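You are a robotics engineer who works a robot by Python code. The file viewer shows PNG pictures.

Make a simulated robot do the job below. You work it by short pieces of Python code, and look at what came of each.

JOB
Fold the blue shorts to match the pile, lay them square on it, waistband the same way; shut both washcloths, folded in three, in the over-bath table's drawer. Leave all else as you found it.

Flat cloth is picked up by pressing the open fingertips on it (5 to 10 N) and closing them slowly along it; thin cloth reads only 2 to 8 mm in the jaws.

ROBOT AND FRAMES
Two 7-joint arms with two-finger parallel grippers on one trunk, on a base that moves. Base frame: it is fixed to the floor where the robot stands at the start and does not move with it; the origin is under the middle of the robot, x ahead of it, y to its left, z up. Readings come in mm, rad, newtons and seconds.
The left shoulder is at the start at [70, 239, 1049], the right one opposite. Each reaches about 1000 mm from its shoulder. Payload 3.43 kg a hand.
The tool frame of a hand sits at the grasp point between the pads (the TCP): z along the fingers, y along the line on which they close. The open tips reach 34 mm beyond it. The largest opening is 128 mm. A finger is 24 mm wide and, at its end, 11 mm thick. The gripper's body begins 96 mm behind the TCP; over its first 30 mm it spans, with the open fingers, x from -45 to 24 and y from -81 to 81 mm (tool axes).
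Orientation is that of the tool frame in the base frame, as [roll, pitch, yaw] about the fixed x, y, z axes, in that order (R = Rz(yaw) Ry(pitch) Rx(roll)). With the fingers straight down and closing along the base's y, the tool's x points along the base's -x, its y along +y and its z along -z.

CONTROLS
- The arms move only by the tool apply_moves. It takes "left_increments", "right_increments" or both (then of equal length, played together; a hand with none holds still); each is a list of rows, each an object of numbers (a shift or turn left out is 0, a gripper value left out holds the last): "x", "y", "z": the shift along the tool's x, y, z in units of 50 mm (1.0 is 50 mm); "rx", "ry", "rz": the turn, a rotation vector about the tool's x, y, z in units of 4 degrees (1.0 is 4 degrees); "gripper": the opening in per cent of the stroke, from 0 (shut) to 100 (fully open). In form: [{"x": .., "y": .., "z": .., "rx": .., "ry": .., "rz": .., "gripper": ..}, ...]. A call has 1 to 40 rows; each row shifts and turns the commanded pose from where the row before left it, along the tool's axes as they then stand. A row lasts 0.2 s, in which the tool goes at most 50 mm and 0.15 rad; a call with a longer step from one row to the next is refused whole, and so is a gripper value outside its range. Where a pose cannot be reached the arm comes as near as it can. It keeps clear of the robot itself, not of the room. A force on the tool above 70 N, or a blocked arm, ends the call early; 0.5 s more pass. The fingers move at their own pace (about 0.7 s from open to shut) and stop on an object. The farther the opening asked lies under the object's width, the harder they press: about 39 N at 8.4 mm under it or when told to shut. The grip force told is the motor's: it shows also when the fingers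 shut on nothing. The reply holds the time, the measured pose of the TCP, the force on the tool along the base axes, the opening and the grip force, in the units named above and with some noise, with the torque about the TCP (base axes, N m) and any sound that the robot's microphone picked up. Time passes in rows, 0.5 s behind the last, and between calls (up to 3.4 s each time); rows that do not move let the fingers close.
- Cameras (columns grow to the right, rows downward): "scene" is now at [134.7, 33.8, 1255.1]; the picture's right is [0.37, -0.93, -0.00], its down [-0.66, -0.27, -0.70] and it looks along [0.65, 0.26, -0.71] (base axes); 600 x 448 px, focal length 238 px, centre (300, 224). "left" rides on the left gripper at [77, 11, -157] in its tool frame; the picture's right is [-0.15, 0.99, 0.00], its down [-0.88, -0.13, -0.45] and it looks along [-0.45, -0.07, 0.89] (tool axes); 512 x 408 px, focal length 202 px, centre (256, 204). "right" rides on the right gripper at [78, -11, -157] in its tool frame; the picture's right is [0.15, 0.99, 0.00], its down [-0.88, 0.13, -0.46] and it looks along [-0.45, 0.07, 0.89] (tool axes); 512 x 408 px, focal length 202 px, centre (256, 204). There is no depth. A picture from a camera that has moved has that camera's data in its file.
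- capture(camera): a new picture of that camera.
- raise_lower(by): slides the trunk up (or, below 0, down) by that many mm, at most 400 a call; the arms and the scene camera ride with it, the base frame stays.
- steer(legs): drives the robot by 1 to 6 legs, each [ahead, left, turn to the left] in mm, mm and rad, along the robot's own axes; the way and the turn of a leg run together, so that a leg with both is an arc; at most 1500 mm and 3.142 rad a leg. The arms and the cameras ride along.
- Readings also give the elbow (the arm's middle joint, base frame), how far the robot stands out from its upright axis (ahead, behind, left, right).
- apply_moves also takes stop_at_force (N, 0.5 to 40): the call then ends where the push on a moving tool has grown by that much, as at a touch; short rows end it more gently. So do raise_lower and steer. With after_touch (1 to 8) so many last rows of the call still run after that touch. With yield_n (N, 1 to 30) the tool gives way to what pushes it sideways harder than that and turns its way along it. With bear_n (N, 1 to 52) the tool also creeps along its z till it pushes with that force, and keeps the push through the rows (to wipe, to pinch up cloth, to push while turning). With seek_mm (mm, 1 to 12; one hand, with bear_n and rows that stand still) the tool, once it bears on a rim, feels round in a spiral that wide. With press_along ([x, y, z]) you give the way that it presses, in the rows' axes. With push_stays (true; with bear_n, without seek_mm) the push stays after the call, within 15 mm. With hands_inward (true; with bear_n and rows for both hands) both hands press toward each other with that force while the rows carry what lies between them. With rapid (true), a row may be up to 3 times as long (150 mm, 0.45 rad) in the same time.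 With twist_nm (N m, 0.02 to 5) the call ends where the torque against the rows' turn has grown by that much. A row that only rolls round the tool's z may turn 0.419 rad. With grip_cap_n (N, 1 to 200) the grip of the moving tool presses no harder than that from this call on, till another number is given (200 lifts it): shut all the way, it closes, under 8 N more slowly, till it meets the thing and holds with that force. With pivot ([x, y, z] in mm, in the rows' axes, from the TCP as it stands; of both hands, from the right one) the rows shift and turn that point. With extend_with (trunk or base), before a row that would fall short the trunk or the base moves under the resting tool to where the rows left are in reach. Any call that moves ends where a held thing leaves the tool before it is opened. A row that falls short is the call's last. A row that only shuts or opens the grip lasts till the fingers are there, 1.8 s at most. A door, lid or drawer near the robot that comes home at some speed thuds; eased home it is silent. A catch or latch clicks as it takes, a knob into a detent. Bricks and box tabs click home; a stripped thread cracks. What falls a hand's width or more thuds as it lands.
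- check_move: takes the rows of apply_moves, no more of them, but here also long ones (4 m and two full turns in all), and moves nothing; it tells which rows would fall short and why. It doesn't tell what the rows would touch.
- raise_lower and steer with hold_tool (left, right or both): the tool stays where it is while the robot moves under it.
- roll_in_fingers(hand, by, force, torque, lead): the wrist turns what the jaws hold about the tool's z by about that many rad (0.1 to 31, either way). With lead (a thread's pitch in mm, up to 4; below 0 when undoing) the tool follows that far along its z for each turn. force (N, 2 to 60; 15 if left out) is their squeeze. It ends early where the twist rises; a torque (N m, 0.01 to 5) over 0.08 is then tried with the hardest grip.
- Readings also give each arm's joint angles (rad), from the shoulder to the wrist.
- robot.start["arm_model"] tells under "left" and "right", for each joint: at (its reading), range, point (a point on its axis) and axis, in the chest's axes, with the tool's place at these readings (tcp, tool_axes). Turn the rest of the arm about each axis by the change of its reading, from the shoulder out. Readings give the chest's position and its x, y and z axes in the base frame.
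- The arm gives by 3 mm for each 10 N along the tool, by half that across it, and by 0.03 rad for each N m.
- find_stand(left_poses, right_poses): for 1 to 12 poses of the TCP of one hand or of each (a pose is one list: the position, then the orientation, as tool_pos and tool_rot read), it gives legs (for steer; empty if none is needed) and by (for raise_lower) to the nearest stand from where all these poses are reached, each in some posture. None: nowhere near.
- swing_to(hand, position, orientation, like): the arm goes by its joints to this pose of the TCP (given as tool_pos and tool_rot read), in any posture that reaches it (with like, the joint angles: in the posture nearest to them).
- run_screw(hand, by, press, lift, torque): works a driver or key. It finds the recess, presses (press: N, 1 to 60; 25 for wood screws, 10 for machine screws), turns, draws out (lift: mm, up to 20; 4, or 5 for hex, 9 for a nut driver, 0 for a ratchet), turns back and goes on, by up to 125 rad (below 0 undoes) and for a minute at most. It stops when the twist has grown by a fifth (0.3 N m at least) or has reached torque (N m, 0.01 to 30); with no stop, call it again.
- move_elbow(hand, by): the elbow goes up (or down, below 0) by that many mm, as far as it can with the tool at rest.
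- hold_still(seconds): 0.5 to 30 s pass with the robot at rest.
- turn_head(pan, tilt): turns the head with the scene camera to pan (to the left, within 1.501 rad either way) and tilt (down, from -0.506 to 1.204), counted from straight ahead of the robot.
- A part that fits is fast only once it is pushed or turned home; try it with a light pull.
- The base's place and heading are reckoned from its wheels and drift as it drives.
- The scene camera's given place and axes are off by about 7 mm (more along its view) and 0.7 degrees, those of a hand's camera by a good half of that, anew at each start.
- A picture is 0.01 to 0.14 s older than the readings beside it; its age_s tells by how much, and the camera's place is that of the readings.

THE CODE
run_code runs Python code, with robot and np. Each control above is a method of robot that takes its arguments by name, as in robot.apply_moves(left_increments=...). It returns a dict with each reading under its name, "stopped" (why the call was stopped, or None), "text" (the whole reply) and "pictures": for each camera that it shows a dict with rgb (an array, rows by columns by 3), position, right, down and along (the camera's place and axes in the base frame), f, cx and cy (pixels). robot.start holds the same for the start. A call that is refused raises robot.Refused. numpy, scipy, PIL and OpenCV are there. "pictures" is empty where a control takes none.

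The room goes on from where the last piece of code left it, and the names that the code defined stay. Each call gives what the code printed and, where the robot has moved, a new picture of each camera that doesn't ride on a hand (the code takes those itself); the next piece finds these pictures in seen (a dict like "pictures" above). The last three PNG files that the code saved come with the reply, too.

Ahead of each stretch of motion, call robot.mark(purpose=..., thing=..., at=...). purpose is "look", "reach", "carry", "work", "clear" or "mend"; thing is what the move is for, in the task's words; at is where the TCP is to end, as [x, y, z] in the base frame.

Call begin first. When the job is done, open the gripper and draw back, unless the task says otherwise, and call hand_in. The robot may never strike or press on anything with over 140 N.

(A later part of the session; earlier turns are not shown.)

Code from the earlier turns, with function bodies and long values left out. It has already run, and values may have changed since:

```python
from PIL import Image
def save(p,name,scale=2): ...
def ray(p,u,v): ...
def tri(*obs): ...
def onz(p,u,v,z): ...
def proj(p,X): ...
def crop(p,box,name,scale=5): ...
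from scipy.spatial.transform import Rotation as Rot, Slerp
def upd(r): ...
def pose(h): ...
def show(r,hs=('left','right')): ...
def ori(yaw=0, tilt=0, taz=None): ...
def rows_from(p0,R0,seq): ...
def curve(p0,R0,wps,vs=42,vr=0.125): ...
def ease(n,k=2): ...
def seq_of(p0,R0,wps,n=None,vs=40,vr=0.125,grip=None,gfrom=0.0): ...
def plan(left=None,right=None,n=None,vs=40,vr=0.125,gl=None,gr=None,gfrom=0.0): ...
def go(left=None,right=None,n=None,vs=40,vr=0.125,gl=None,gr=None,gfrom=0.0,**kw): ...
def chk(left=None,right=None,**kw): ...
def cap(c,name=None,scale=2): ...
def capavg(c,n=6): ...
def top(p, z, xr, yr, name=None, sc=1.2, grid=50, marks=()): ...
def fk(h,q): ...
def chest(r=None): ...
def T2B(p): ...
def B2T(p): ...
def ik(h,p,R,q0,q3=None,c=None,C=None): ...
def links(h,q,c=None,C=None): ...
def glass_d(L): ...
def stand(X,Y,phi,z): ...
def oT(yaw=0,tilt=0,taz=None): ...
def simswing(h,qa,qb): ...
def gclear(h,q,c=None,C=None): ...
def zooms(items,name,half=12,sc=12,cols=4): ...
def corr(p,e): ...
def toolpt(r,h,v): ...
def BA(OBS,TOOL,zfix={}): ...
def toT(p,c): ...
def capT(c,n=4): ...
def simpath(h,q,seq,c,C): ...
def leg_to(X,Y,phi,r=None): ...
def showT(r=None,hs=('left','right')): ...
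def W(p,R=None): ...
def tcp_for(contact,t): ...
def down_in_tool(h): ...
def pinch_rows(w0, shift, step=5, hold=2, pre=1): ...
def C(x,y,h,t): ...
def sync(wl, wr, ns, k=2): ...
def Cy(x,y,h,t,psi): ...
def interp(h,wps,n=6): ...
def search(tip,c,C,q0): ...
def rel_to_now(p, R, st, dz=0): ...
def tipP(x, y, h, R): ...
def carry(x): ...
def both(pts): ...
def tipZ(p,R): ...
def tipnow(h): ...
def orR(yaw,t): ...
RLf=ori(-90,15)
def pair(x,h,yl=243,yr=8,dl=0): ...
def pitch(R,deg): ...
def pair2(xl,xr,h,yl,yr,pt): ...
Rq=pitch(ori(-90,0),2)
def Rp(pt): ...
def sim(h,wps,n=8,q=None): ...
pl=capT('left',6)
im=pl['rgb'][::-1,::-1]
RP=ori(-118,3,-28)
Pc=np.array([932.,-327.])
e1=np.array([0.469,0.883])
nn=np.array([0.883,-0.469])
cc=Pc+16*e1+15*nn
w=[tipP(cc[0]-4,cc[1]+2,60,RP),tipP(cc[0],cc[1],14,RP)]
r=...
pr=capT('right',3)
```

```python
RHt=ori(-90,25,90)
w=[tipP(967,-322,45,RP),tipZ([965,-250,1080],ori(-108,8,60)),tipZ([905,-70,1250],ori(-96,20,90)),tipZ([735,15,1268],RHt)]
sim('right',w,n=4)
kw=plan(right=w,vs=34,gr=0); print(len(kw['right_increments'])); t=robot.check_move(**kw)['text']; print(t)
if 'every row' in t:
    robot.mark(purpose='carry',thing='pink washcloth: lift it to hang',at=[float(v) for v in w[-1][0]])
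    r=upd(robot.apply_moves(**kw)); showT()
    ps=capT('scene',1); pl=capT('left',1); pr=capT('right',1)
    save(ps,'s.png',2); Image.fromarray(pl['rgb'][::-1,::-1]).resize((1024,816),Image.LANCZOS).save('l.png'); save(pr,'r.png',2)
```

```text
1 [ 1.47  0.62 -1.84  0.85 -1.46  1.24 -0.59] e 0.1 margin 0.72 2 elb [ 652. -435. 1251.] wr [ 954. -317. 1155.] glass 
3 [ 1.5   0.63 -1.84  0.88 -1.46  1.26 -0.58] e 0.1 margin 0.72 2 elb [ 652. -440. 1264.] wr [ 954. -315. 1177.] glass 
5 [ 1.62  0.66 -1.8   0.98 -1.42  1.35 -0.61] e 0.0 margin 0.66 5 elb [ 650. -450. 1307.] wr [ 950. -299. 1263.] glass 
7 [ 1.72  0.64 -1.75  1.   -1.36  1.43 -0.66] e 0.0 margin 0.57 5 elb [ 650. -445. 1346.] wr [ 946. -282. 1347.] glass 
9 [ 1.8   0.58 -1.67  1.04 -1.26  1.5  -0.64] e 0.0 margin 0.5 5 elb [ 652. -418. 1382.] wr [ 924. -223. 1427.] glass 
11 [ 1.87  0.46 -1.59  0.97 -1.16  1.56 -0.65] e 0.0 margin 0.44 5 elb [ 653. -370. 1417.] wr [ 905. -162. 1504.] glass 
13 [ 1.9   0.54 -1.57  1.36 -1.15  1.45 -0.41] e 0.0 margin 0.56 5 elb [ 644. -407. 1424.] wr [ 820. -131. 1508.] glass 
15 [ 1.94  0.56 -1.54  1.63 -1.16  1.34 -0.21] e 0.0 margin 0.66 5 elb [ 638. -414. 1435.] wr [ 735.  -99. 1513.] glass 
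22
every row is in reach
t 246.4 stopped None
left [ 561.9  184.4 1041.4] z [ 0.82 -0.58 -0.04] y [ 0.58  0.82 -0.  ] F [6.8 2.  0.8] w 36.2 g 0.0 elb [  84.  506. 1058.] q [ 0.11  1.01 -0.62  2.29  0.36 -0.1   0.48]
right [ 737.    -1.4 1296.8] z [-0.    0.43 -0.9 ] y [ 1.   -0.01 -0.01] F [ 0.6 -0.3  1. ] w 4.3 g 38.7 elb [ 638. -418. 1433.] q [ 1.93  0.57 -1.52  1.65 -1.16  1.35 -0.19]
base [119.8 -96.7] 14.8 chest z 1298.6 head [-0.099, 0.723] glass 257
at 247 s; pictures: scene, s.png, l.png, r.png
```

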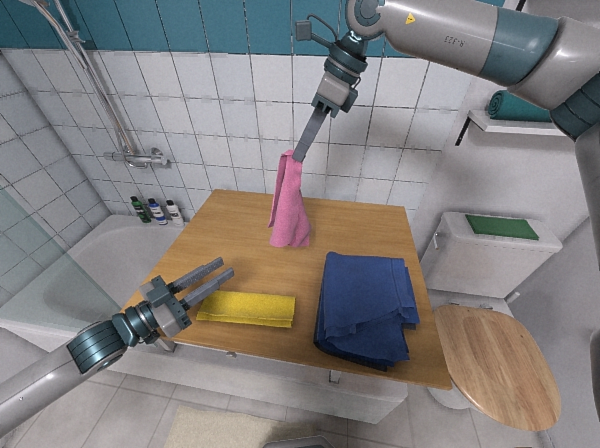

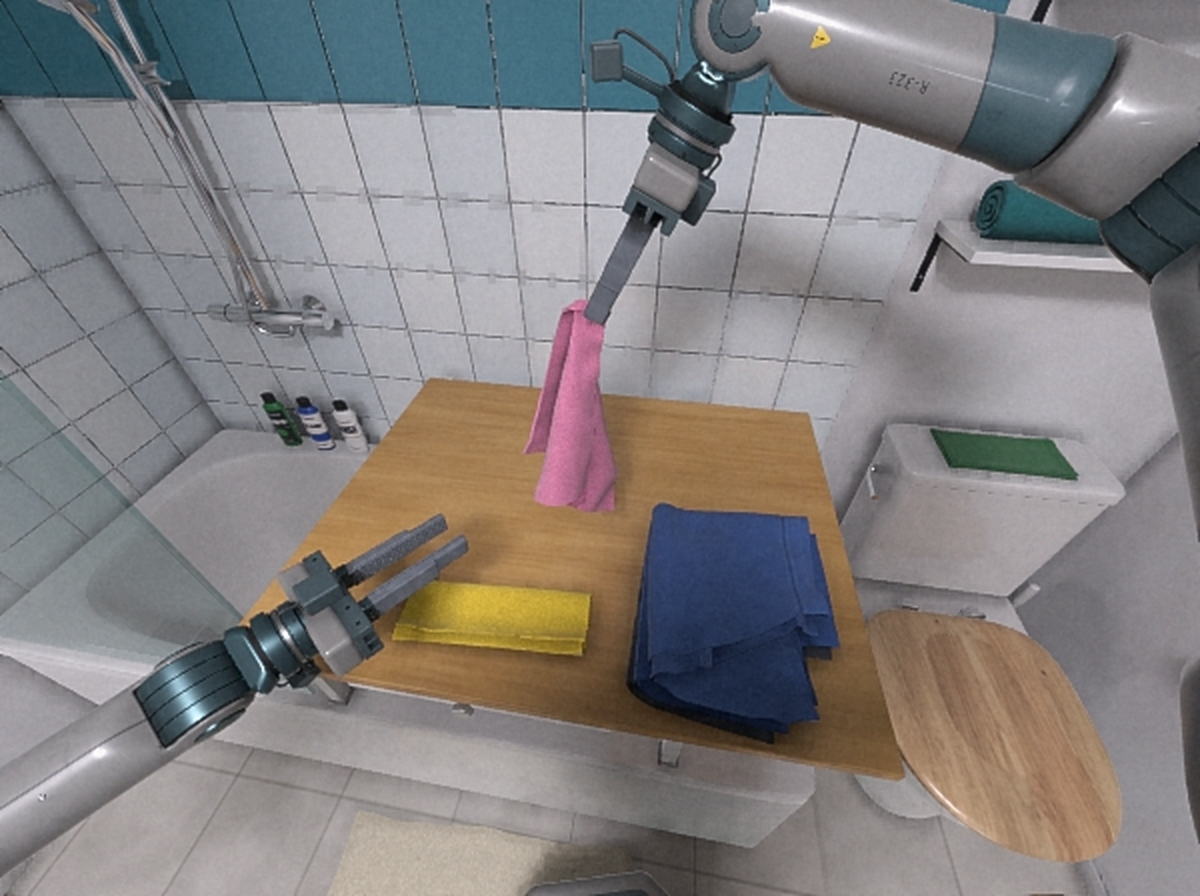

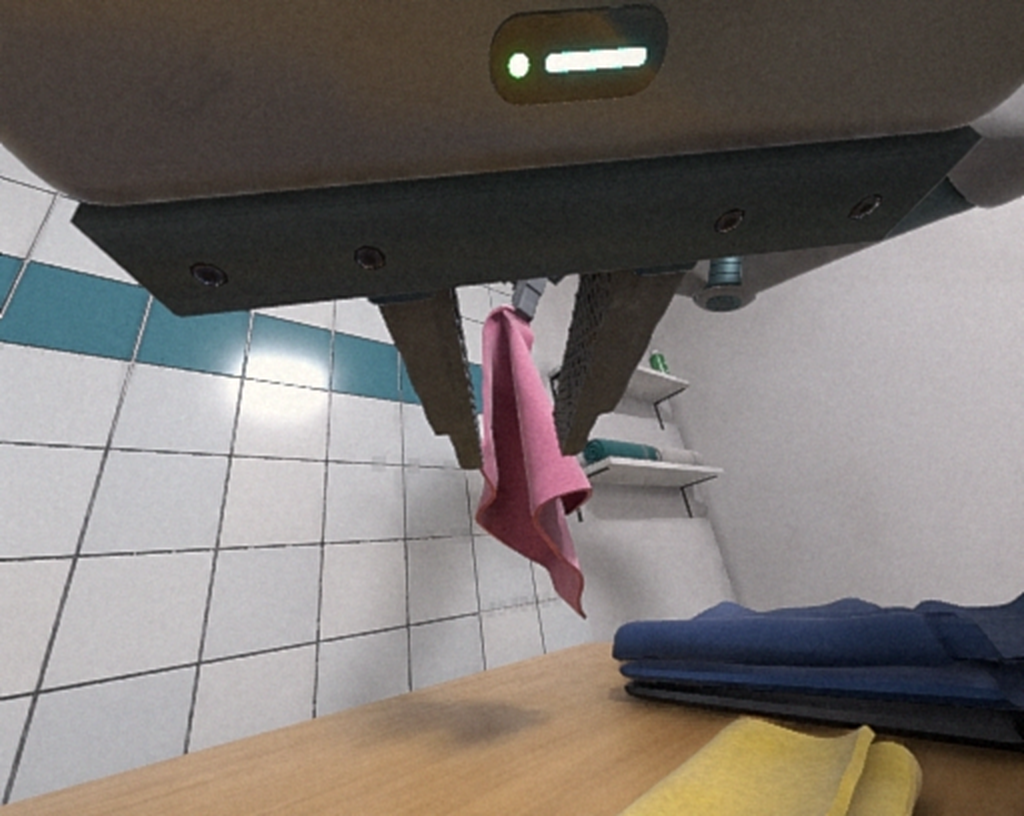

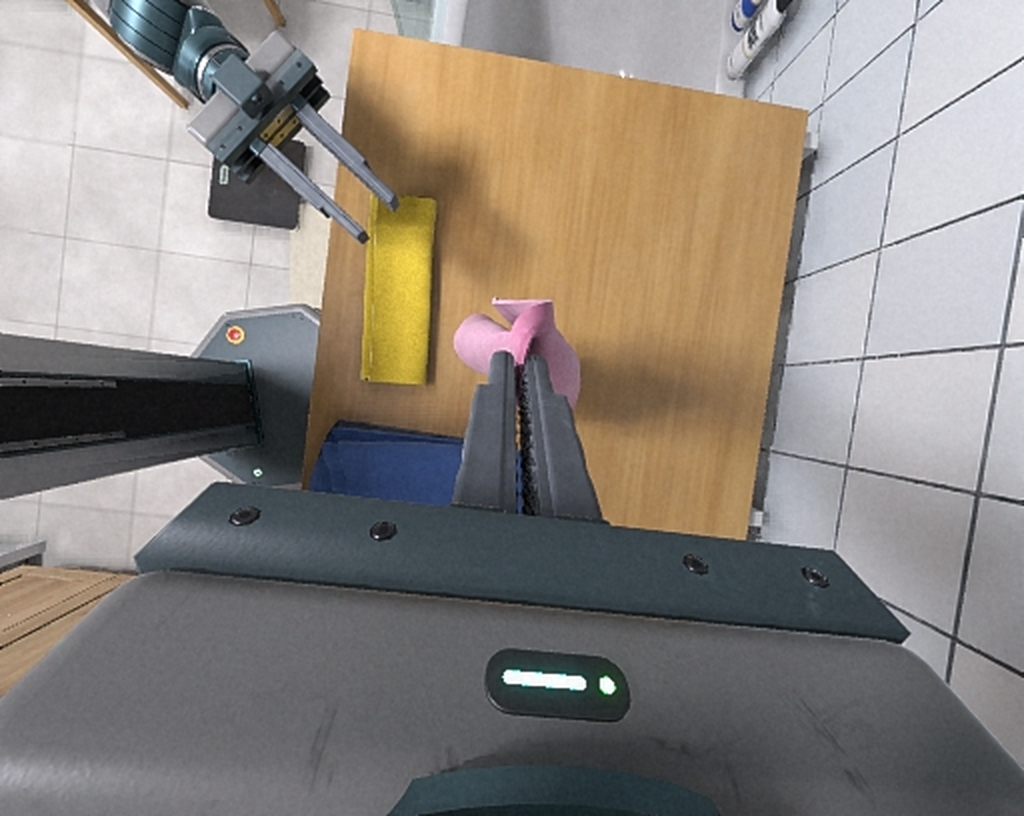

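```python
ps=capT('scene',2); pl=capT('left',2); pr=capT('right',2)
crop(ps,(245,140,325,265),'s.png',8); crop(pl,(200,85,290,265),'l.png',6); crop(pr,(215,135,305,215),'r.png',10)
```

```text
at 252 s; pictures: s.png, l.png, r.png
```

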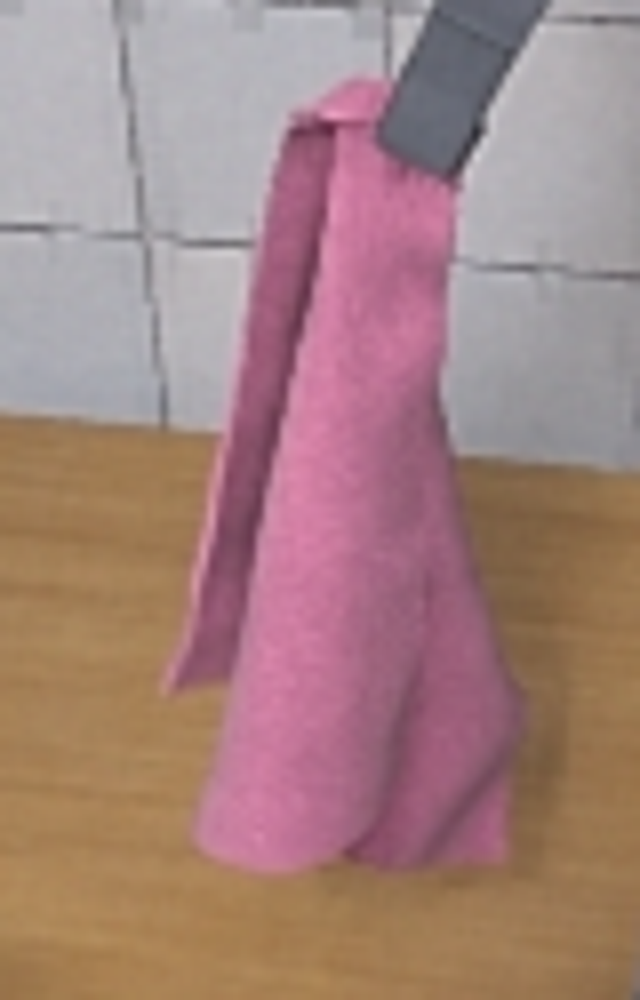

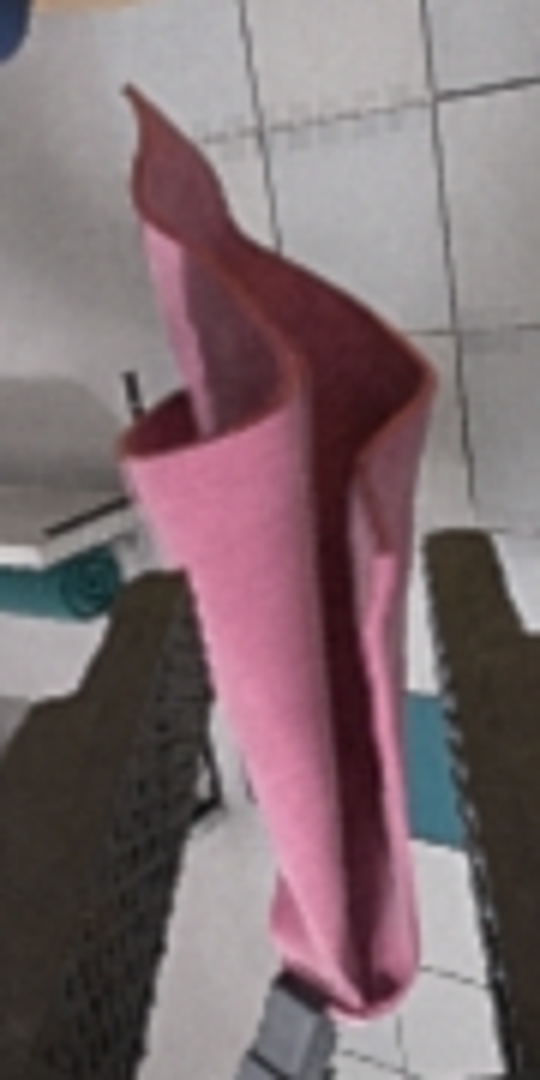

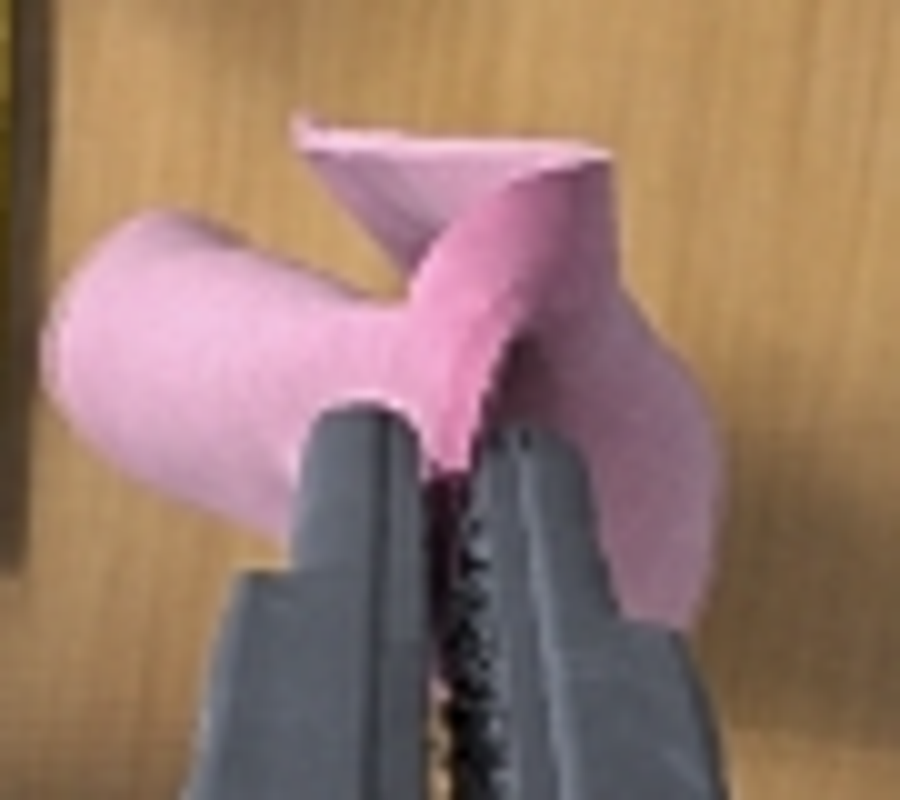

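```python
Qc,e=tri((ps,265.9,226.5),(pl,264.2,177.5),(pr,245,147.2)); print(Qc,e)
print('bottom corner',tri((ps,245+505/8,140+862/8),(pl,200+128/6,85+88/6)))
print('top of edge',tri((ps,245+292/8,140+125/8),(pl,200+412/6,85+985/6),(pr,215+61,135+15.7)))
# bottom edge kink: left (360,460); search along that ray for the scene bottom edge / right silhouette
o,d=ray(pl,200+360/6,85+460/6)
for s_ in range(360,460,10):
    X=o+d/np.linalg.norm(d)*s_; print(s_,X.round(),((proj(ps,X)-[245,140])*8).round(),((proj(pr,X)-[215,135])*10).round())
o,d=ray(pl,200+432/6,85+378/6)
for s_ in range(400,500,20):
    X=o+d/np.linalg.norm(d)*s_; print(s_,X.round(),((proj(ps,X)-[245,140])*8).round(),((proj(pr,X)-[215,135])*10).round())
```

```text
[ 710.8   95.7 1076. ] [3.0, 2.6, 3.6]
bottom corner (array([762.1, -16.3, 946.7]), [3.7, 3.7])
top of edge (array([ 748.6,   52.1, 1268. ]), [2.5, 2.7, 3.1])
360 [ 722.   81. 1054.] [228. 716.] [328. 222.]
370 [ 730.   75. 1056.] [249. 698.] [363. 253.]
380 [ 737.   69. 1058.] [269. 681.] [398. 284.]
390 [ 745.   64. 1061.] [290. 663.] [433. 316.]
400 [ 753.   58. 1063.] [310. 646.] [469. 348.]
410 [ 761.   52. 1065.] [329. 629.] [505. 380.]
420 [ 769.   47. 1067.] [349. 612.] [542. 412.]
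430 [ 777.   41. 1070.] [368. 595.] [578. 445.]
440 [ 785.   35. 1072.] [388. 578.] [615. 477.]
450 [ 793.   29. 1074.] [407. 562.] [652. 511.]
400 [ 771.   77. 1041.] [273. 653.] [556. 283.]
420 [ 788.   66. 1045.] [309. 620.] [629. 341.]
440 [ 805.   56. 1048.] [345. 589.] [703. 399.]
460 [ 821.   45. 1051.] [379. 558.] [778. 457.]
480 [ 838.   35. 1055.] [413. 528.] [853. 516.]
at 252 s; pictures: none, as the robot has not moved
```

```python
az=-45; RLa=ori(az,88); dv=np.array([np.cos(np.radians(az)),np.sin(np.radians(az)),0])
G=Qc+[0,0,8]
w=[tipZ(G-70*dv+[0,0,-6],ori(-42,88)),tipZ(G-14*dv,RLa)]
sim('left',w,n=4)
robot.mark(purpose='reach',thing='pink washcloth (second corner)',at=[float(v) for v in tipZ(G+24*dv,RLa)[0]])
r=go(left=w,vs=28); showT(hs=('left',))
ps=capT('scene',1); pl=capT('left',1); pr=capT('right',1)
crop(ps,(225,170,325,265),'s.png',9); crop(pl,(190,85,320,265),'l.png',6); crop(pr,(200,105,305,215),'r.png',9)
```

```text
1 [ 0.38  1.02 -0.83  2.21  0.44 -0.07  0.51] e 0.2 margin 0.3 3 elb [ 141.  521. 1082.] wr [ 414.  323. 1069.] glass 226
3 [ 0.66  1.02 -1.06  2.13  0.51 -0.01  0.53] e 0.2 margin 0.38 3 elb [ 194.  532. 1112.] wr [ 461.  326. 1088.] glass 195
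5 [ 0.75  0.97 -1.13  2.09  0.52 -0.02  0.54] e 0.0 margin 0.42 3 elb [ 224.  525. 1112.] wr [ 485.  311. 1090.] glass 188
7 [ 0.83  0.91 -1.2   2.04  0.53 -0.02  0.55] e 0.0 margin 0.47 3 elb [ 254.  517. 1115.] wr [ 510.  296. 1093.] glass 181
t 254.1 stopped None
left [ 676.7  129.  1085.8] z [ 0.71 -0.7  -0.03] y [0.7  0.71 0.  ] F [7.7 2.2 0.8] w 36.2 g 0.2 elb [ 250.  515. 1109.] q [ 0.8   0.91 -1.17  2.06  0.53 -0.04  0.54]
base [119.8 -96.7] 14.8 chest z 1298.6 head [-0.099, 0.723] glass 185
at 254 s; pictures: scene, s.png, l.png, r.png
```

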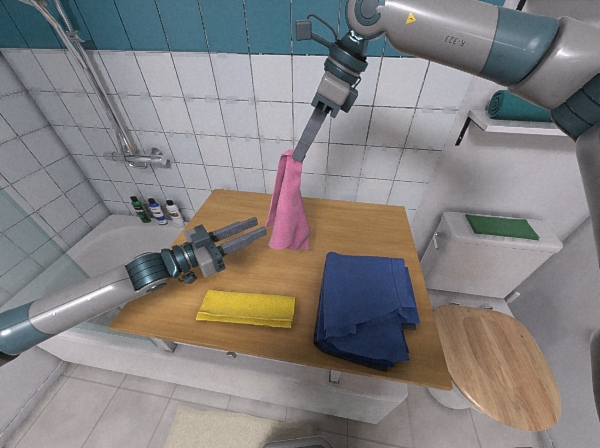

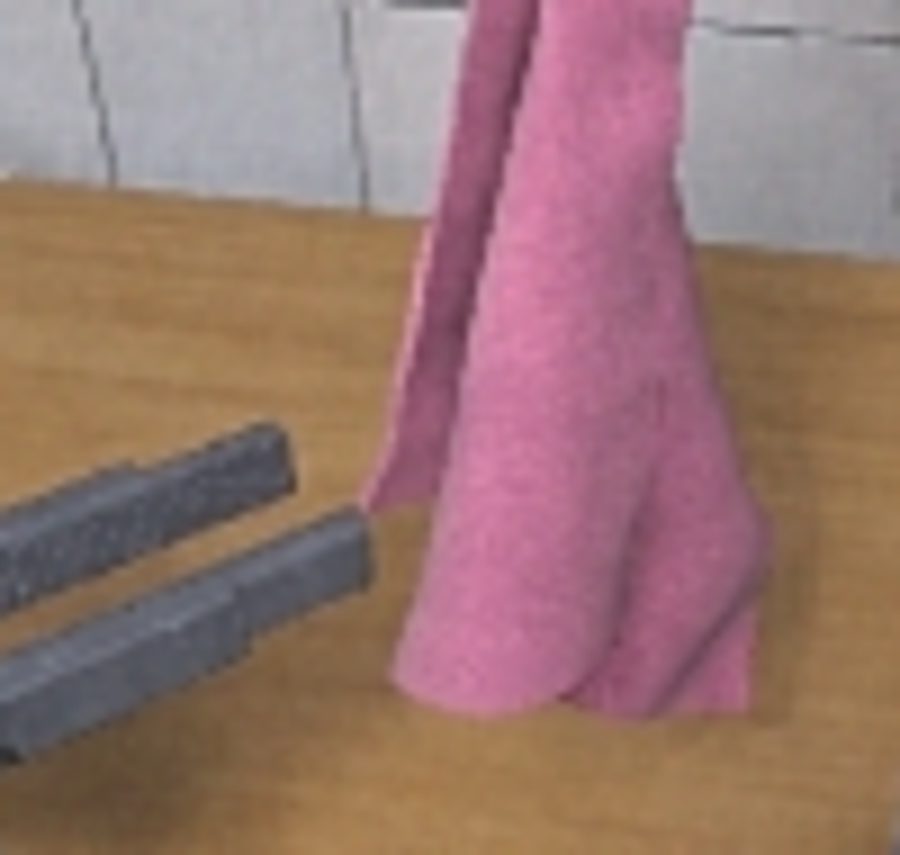

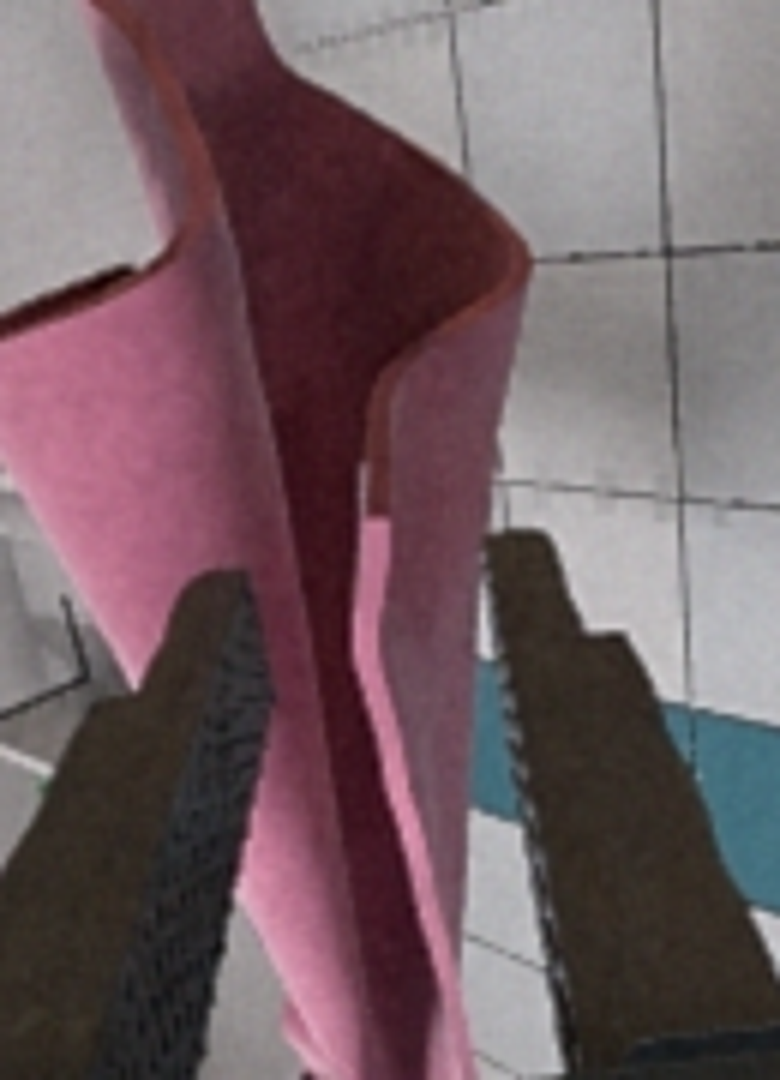

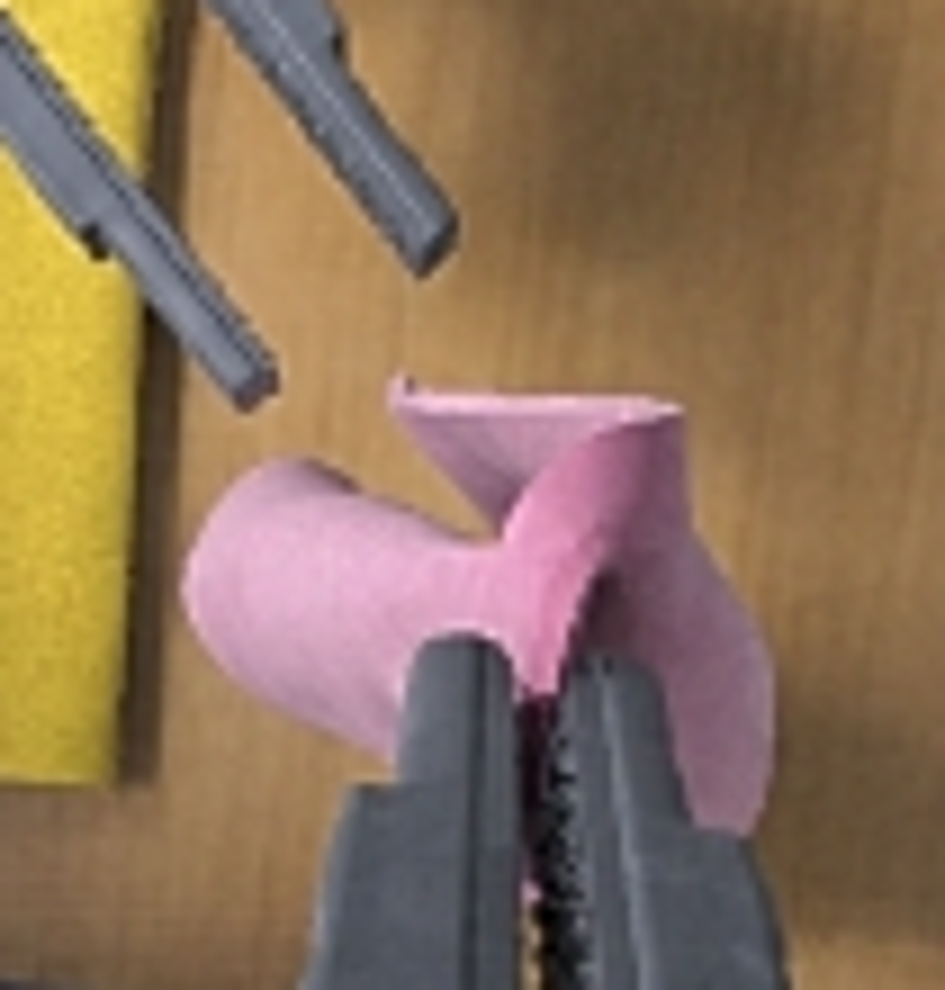

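```python
Qc,e=tri((ps,265.6,226.9),(pl,253,171.2),(pr,244.8,147.8)); print(Qc,e)
G=Qc+[0,0,8]
robot.mark(purpose='reach',thing='pink washcloth (second corner)',at=[float(v) for v in tipZ(G+24*dv,RLa)[0]])
kw=plan(left=[tipZ(G+24*dv,RLa)],n=4)
kw['left_increments']+= [{'gripper':0},{},{}]
r=upd(robot.apply_moves(**kw)); showT()
ps=capT('scene',1); pl=capT('left',1); pr=capT('right',1)
crop(ps,(225,170,325,265),'s.png',9); crop(pl,(190,85,320,265),'l.png',6); crop(pr,(200,105,305,215),'r.png',9)
```

```text
[ 711.6   96.4 1073.1] [2.8, 1.6, 3.1]
t 256.1 stopped None
left [ 705.   103.7 1081.9] z [ 0.7  -0.71 -0.04] y [0.71 0.7  0.  ] F [6.6 2.1 1.4] w 2.9 g 38.9 elb [ 284.  497. 1102.] q [ 0.86  0.82 -1.21  2.    0.53 -0.07  0.53]
right [ 737.1   -2.  1297. ] z [-0.    0.43 -0.9 ] y [ 1.   -0.01 -0.01] F [ 0.7 -0.2  0.7] w 4.3 g 39.6 elb [ 637. -419. 1433.] q [ 1.93  0.57 -1.52  1.65 -1.16  1.35 -0.19]
base [119.8 -96.7] 14.8 chest z 1298.6 head [-0.099, 0.723] glass 179
at 257 s; pictures: scene, s.png, l.png, r.png
```

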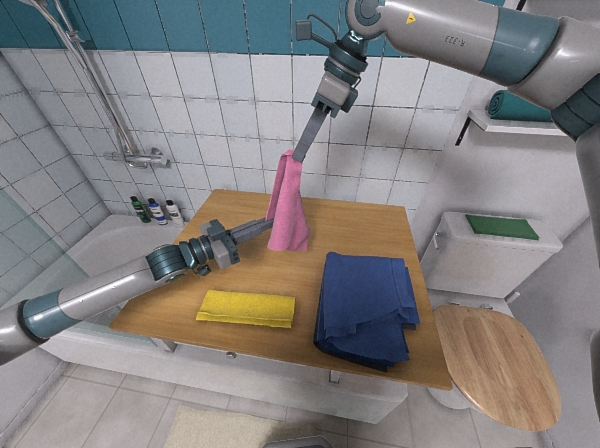

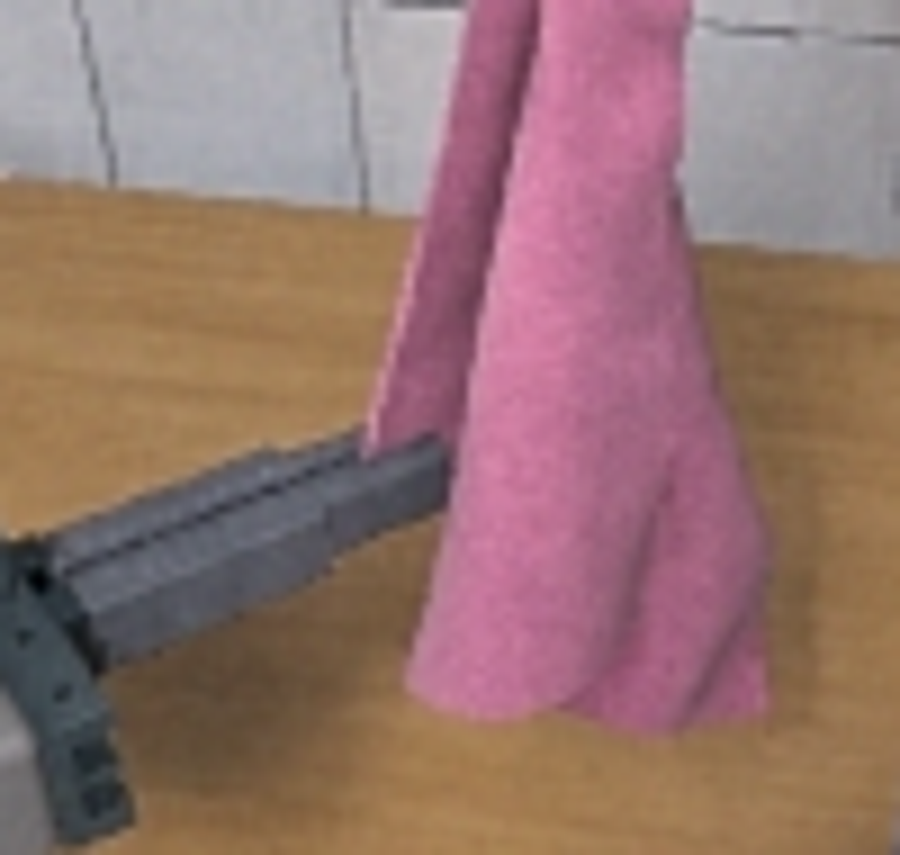

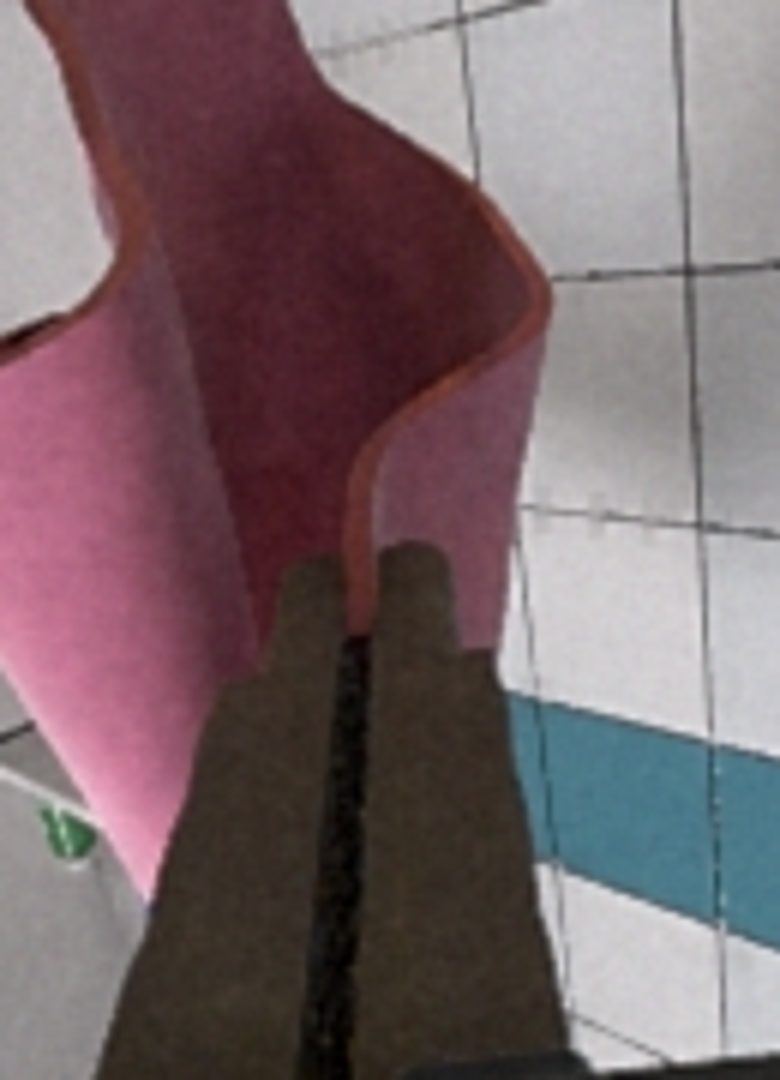

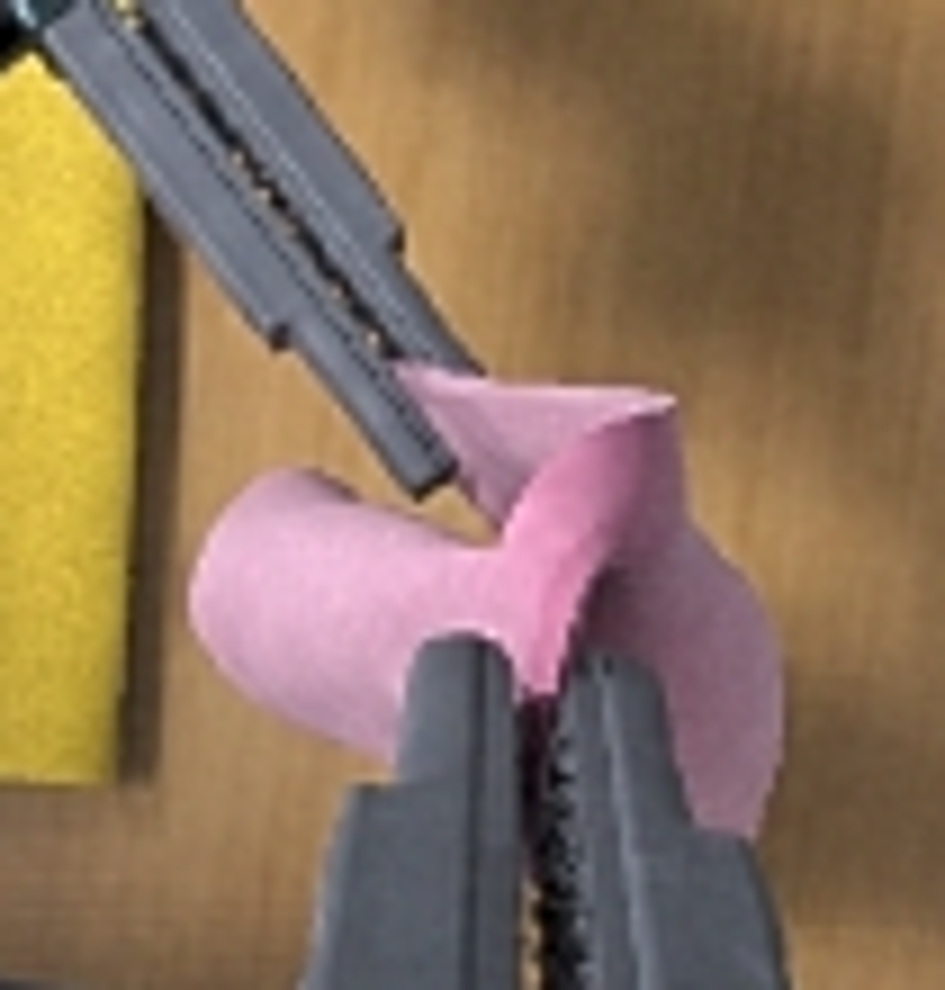

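```python
RRp=ori(-90,15,90)
def mid(Ra,Rb,t): return Rot.from_rotvec((Rb*Ra.inv()).as_rotvec()*t)*Ra
Lw=[tipZ([805,150,1112],mid(RLa,RLf,0.5)),tipZ([890,190,1140],RLf)]
Rw=[tipZ([810,2,1222],mid(RHt,RRp,0.5)),tipZ([890,-12,1140],RRp)]
sim('left',Lw+[tipZ([830,190,1050],RLf),tipZ([650,190,935],RLf),tipP(840,185,10,Rq)],n=4); print(); sim('right',Rw+[tipZ([830,-12,1050],RRp),tipZ([650,-12,935],RRp),tipP(840,-10,10,Rq)],n=4)
kw=sync(Lw,Rw,[7,7]); print(robot.check_move(**kw)['text'])
```

```text
1 [ 1.75  0.74 -2.16  1.8   0.66  0.22  0.77] e 0.0 margin 0.41 2 elb [ 376.  497. 1342.] wr [ 617.  318. 1187.] glass 109
3 [ 2.1   0.4  -2.65  1.49  0.5   0.61  1.12] e 0.0 margin -0.09 2 elb [ 434.  391. 1475.] wr [ 704.  337. 1279.] glass 146
5 [ 2.09  0.11 -2.86  1.06  0.33  1.    1.34] e 0.0 margin -0.29 2 elb [ 489.  285. 1483.] wr [ 799.  308. 1350.] glass 233
7 [ 1.74 -0.11 -3.01  0.08  0.15  1.69  1.46] e 15.0 margin -0.44 2 elb [ 548.  209. 1338.] wr [ 877.  258. 1399.] glass 313
9 [ 1.51 -0.13 -3.02 -0.31  0.14  1.86  1.47] e 0.2 margin -0.45 2 elb [ 547.  202. 1241.] wr [ 860.  260. 1356.] glass 319
11 [ 1.33 -0.14 -3.03 -0.59  0.13  1.95  1.47] e 0.3 margin -0.62 3 elb [ 531.  194. 1167.] wr [ 830.  260. 1311.] glass 322
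13 [ 1.04 -0.14 -3.04 -1.07  0.12  2.15  1.45] e 0.1 margin -1.1 3 elb [ 477.  179. 1056.] wr [ 740.  260. 1253.] glass 314
15 [ 0.79 -0.13 -3.05 -1.4   0.13  2.24  1.42] e 0.1 margin -1.43 3 elb [409. 168. 978.] wr [ 650.  260. 1196.] glass 290
17 [ 0.93 -0.15 -3.14 -1.    0.04  1.97  1.46] e 0.1 margin -1.03 3 elb [ 451.  170. 1021.] wr [ 750.  223. 1171.] glass 334
19 [ 1.2  -0.2  -3.2  -0.34 -0.02  1.59  1.52] e 0.0 margin -0.63 2 elb [ 513.  167. 1116.] wr [ 849.  185. 1142.] glass 354

1 [ 1.89  0.53 -1.56  1.52 -1.18  1.38 -0.29] e 0.1 margin 0.62 5 elb [ 648. -402. 1421.] wr [ 774.  -97. 1493.] glass 
3 [ 1.86  0.49 -1.58  1.39 -1.2   1.42 -0.39] e 0.1 margin 0.59 5 elb [ 654. -384. 1412.] wr [ 810.  -90. 1476.] glass 
5 [ 1.81  0.45 -1.62  1.26 -1.24  1.42 -0.5 ] e 0.3 margin 0.58 5 elb [ 662. -364. 1392.] wr [ 850.  -86. 1438.] glass 
7 [ 1.75  0.39 -1.65  1.08 -1.27  1.43 -0.62] e 0.0 margin 0.57 5 elb [ 669. -336. 1371.] wr [ 890.  -82. 1401.] glass 
9 [ 1.71  0.45 -1.67  1.26 -1.31  1.34 -0.52] e 0.3 margin 0.66 5 elb [ 670. -362. 1351.] wr [ 860.  -82. 1356.] glass 
11 [ 1.67  0.49 -1.7   1.41 -1.37  1.26 -0.42] e 0.2 margin 0.75 5 elb [ 669. -379. 1332.] wr [ 830.  -82. 1311.] glass 
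13 [ 1.62  0.55 -1.77  1.74 -1.52  1.14 -0.14] e 0.1 margin 0.77 3 elb [ 665. -406. 1312.] wr [ 740.  -82. 1253.] glass 
15 [ 1.55  0.56 -1.84  2.   -1.75  1.06  0.16] e 0.1 margin 0.52 3 elb [ 664. -408. 1283.] wr [ 650.  -82. 1196.] glass 
17 [ 1.53  0.44 -1.86  1.6  -1.58  1.14 -0.16] e 0.1 margin 0.71 2 elb [ 672. -359. 1273.] wr [ 750.  -46. 1171.] glass 
19 [ 1.47  0.25 -1.86  1.07 -1.47  1.26 -0.5 ] e 0.3 margin 0.65 1 elb [ 671. -278. 1247.] wr [ 849.  -10. 1142.] glass 
left hand would fall short: row 15, 16 (row 15: the arm is stretched; short by 4.0 mm and 0.035 rad; no clear posture reaches the last pose from here; it does with the base 100.0 mm ahead and 0.0 to the left; it does with the tool turned by [0.401, -0.314, 0.087] rad about the base axes; with extend_with the robot looks for a place from which the rows are in reach)
at 261 s; pictures: scene
```

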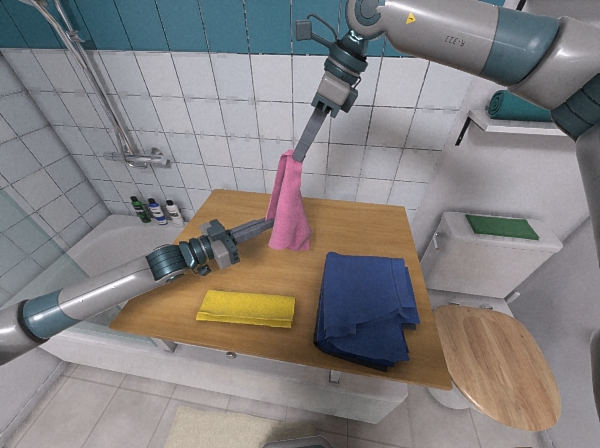

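```python
RL2=pitch(RLf,-28); RR2=pitch(RRp,-20)
Lw=[tipZ([800,135,1100],mid(RLa,RL2,0.5)),tipZ([872,182,1115],RL2)]
Rw=[tipZ([805,0,1210],mid(RHt,RR2,0.5)),tipZ([872,-18,1115],RR2)]
q=sim('left',Lw+[tipZ([810,182,1052],RL2),tipZ([622,182,928],pitch(RLf,-15)),tipZ([700,182,884],pitch(RLf,20)),tipP(815,175,10,Rq)],n=4); print(); sim('right',Rw+[tipZ([810,-18,1052],RR2),tipZ([622,-18,928],pitch(RRp,-15)),tipZ([700,-18,884],pitch(RRp,20)),tipP(815,-10,10,Rq)],n=4)
kw=sync(Lw,Rw,[6,6]); print(robot.check_move(**kw)['text'])
```

```text
1 [ 1.51  0.82 -1.86  1.88  0.65  0.01  0.56] e 0.0 margin 0.63 3 elb [ 353.  514. 1272.] wr [ 592.  299. 1168.] glass 121
3 [ 1.99  0.58 -2.41  1.74  0.66  0.17  0.69] e 0.0 margin 0.15 2 elb [ 404.  450. 1428.] wr [ 646.  306. 1241.] glass 123
5 [ 2.19  0.27 -2.74  1.57  0.59  0.33  0.82] e 0.0 margin -0.17 2 elb [ 444.  341. 1515.] wr [ 700.  286. 1301.] glass 194
7 [ 2.23 -0.01 -2.98  1.38  0.48  0.48  0.94] e 0.0 margin -0.41 2 elb [ 472.  234. 1538.] wr [ 750.  252. 1345.] glass 284
9 [ 2.24  0.05 -2.93  1.52  0.49  0.35  0.87] e 0.1 margin -0.37 2 elb [ 466.  255. 1538.] wr [ 718.  252. 1314.] glass 268
11 [ 2.22  0.11 -2.88  1.64  0.48  0.21  0.81] e 0.1 margin -0.32 2 elb [ 461.  280. 1532.] wr [ 687.  252. 1282.] glass 248
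13 [ 2.2   0.19 -2.87  1.88  0.46  0.07  0.77] e 0.1 margin -0.31 2 elb [ 455.  311. 1522.] wr [ 620.  252. 1232.] glass 222
15 [ 2.12  0.26 -2.87  2.06  0.43 -0.07  0.74] e 0.1 margin -0.3 2 elb [ 457.  344. 1490.] wr [ 554.  252. 1180.] glass 190
17 [ 2.04 -0.07 -3.11  1.64  0.5   0.54  0.95] e 0.0 margin -0.54 2 elb [ 515.  223. 1463.] wr [ 672.  252. 1165.] glass 292
19 [ 1.79 -0.18 -3.26  1.07  0.41  1.15  1.23] e 0.0 margin -0.7 2 elb [ 548.  189. 1358.] wr [ 789.  252. 1129.] glass 328
21 [ 1.78 -0.26 -3.31  1.    0.39  1.02  1.28] e 0.0 margin -0.74 2 elb [ 551.  157. 1352.] wr [ 808.  214. 1140.] glass 362
23 [ 1.74 -0.33 -3.37  0.9   0.37  0.9   1.36] e 0.0 margin -0.81 2 elb [ 552.  127. 1336.] wr [ 824.  175. 1142.] glass 393

1 [ 1.91  0.56 -1.57  1.62 -1.27  1.33 -0.23] e 0.1 margin 0.68 5 elb [ 644. -413. 1424.] wr [ 749.  -98. 1486.] glass 
3 [ 1.89  0.55 -1.62  1.61 -1.38  1.29 -0.26] e 0.1 margin 0.71 5 elb [ 648. -408. 1416.] wr [ 760.  -92. 1460.] glass 
5 [ 1.84  0.55 -1.68  1.61 -1.51  1.23 -0.27] e 0.0 margin 0.78 5 elb [ 653. -407. 1397.] wr [ 771.  -90. 1411.] glass 
7 [ 1.79  0.54 -1.75  1.59 -1.66  1.16 -0.26] e 0.0 margin 0.82 2 elb [ 659. -402. 1376.] wr [ 783.  -88. 1360.] glass 
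9 [ 1.76  0.56 -1.77  1.72 -1.74  1.14 -0.14] e 0.1 margin 0.79 2 elb [ 659. -411. 1364.] wr [ 752.  -88. 1329.] glass 
11 [ 1.73  0.57 -1.8   1.82 -1.82  1.12 -0.02] e 0.1 margin 0.69 3 elb [ 660. -416. 1351.] wr [ 721.  -88. 1297.] glass 
13 [ 1.65  0.57 -1.85  2.07 -2.    1.15  0.26] e 0.1 margin 0.45 3 elb [ 662. -416. 1319.] wr [ 638.  -88. 1239.] glass 
15 [ 1.52  0.52 -1.89  2.24 -2.2   1.22  0.52] e 0.2 margin 0.27 3 elb [ 666. -395. 1268.] wr [ 554.  -88. 1180.] glass 
17 [ 1.51  0.56 -1.87  1.91 -1.71  1.02  0.07] e 0.0 margin 0.6 3 elb [ 663. -410. 1266.] wr [ 672.  -88. 1165.] glass 
19 [ 1.41  0.5  -1.78  1.48 -1.25  1.15 -0.41] e 0.0 margin 0.79 2 elb [ 664. -385. 1230.] wr [ 789.  -88. 1129.] glass 
21 [ 1.47  0.39 -1.84  1.35 -1.36  1.2  -0.4 ] e 0.0 margin 0.72 2 elb [ 672. -339. 1248.] wr [ 808.  -49. 1140.] glass 
23 [ 1.5   0.28 -1.91  1.2  -1.47  1.23 -0.41] e 0.0 margin 0.66 2 elb [ 673. -289. 1258.] wr [ 824.  -10. 1142.] glass 
every row is in reach
at 261 s; pictures: scene
```

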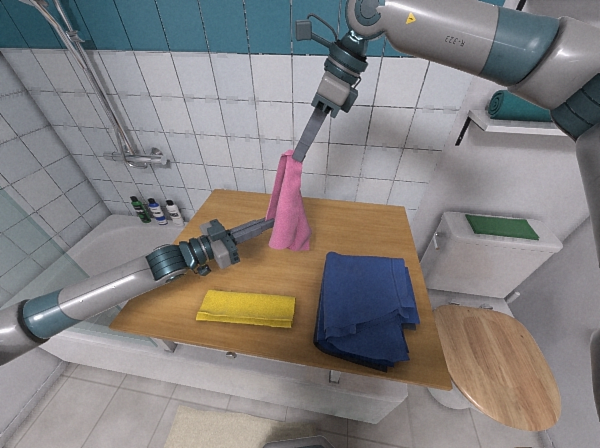

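```python
robot.mark(purpose='work',thing='pink washcloth: spread it between the hands',at=[float(v) for v in Lw[-1][0]])
r=upd(robot.apply_moves(**kw)); showT(); print(tipnow('left'),tipnow('right'))
ps=capT('scene',1); pl=capT('left',1); pr=capT('right',1)
crop(ps,(200,130,360,290),'s.png',6); save(pl,'l.png',2); save(pr,'r.png',2)
```

```text
t 265.2 stopped None
left [ 856.1  191.2 1143. ] z [ 0.45 -0.26 -0.85] y [0.88 0.   0.47] F [ 1.8  1.1 -0.7] w 2.6 g 38.6 elb [ 454.  328. 1506.] q [ 2.15  0.24 -2.57  1.4  -0.52  0.48  1.68]
right [ 861.2  -26.2 1146.2] z [ 0.33  0.26 -0.91] y [0.94 0.01 0.34] F [-0.5  0.1  0.8] w 4.3 g 39.1 elb [ 655. -405. 1379.] q [ 1.8   0.55 -1.75  1.61 -1.66  1.16 -0.26]
base [119.8 -96.7] 14.8 chest z 1297.2 head [-0.099, 0.723] glass 206
[ 871.4  182.4 1114. ] [ 872.4  -17.2 1115.4]
at 266 s; pictures: scene, s.png, l.png, r.png
```

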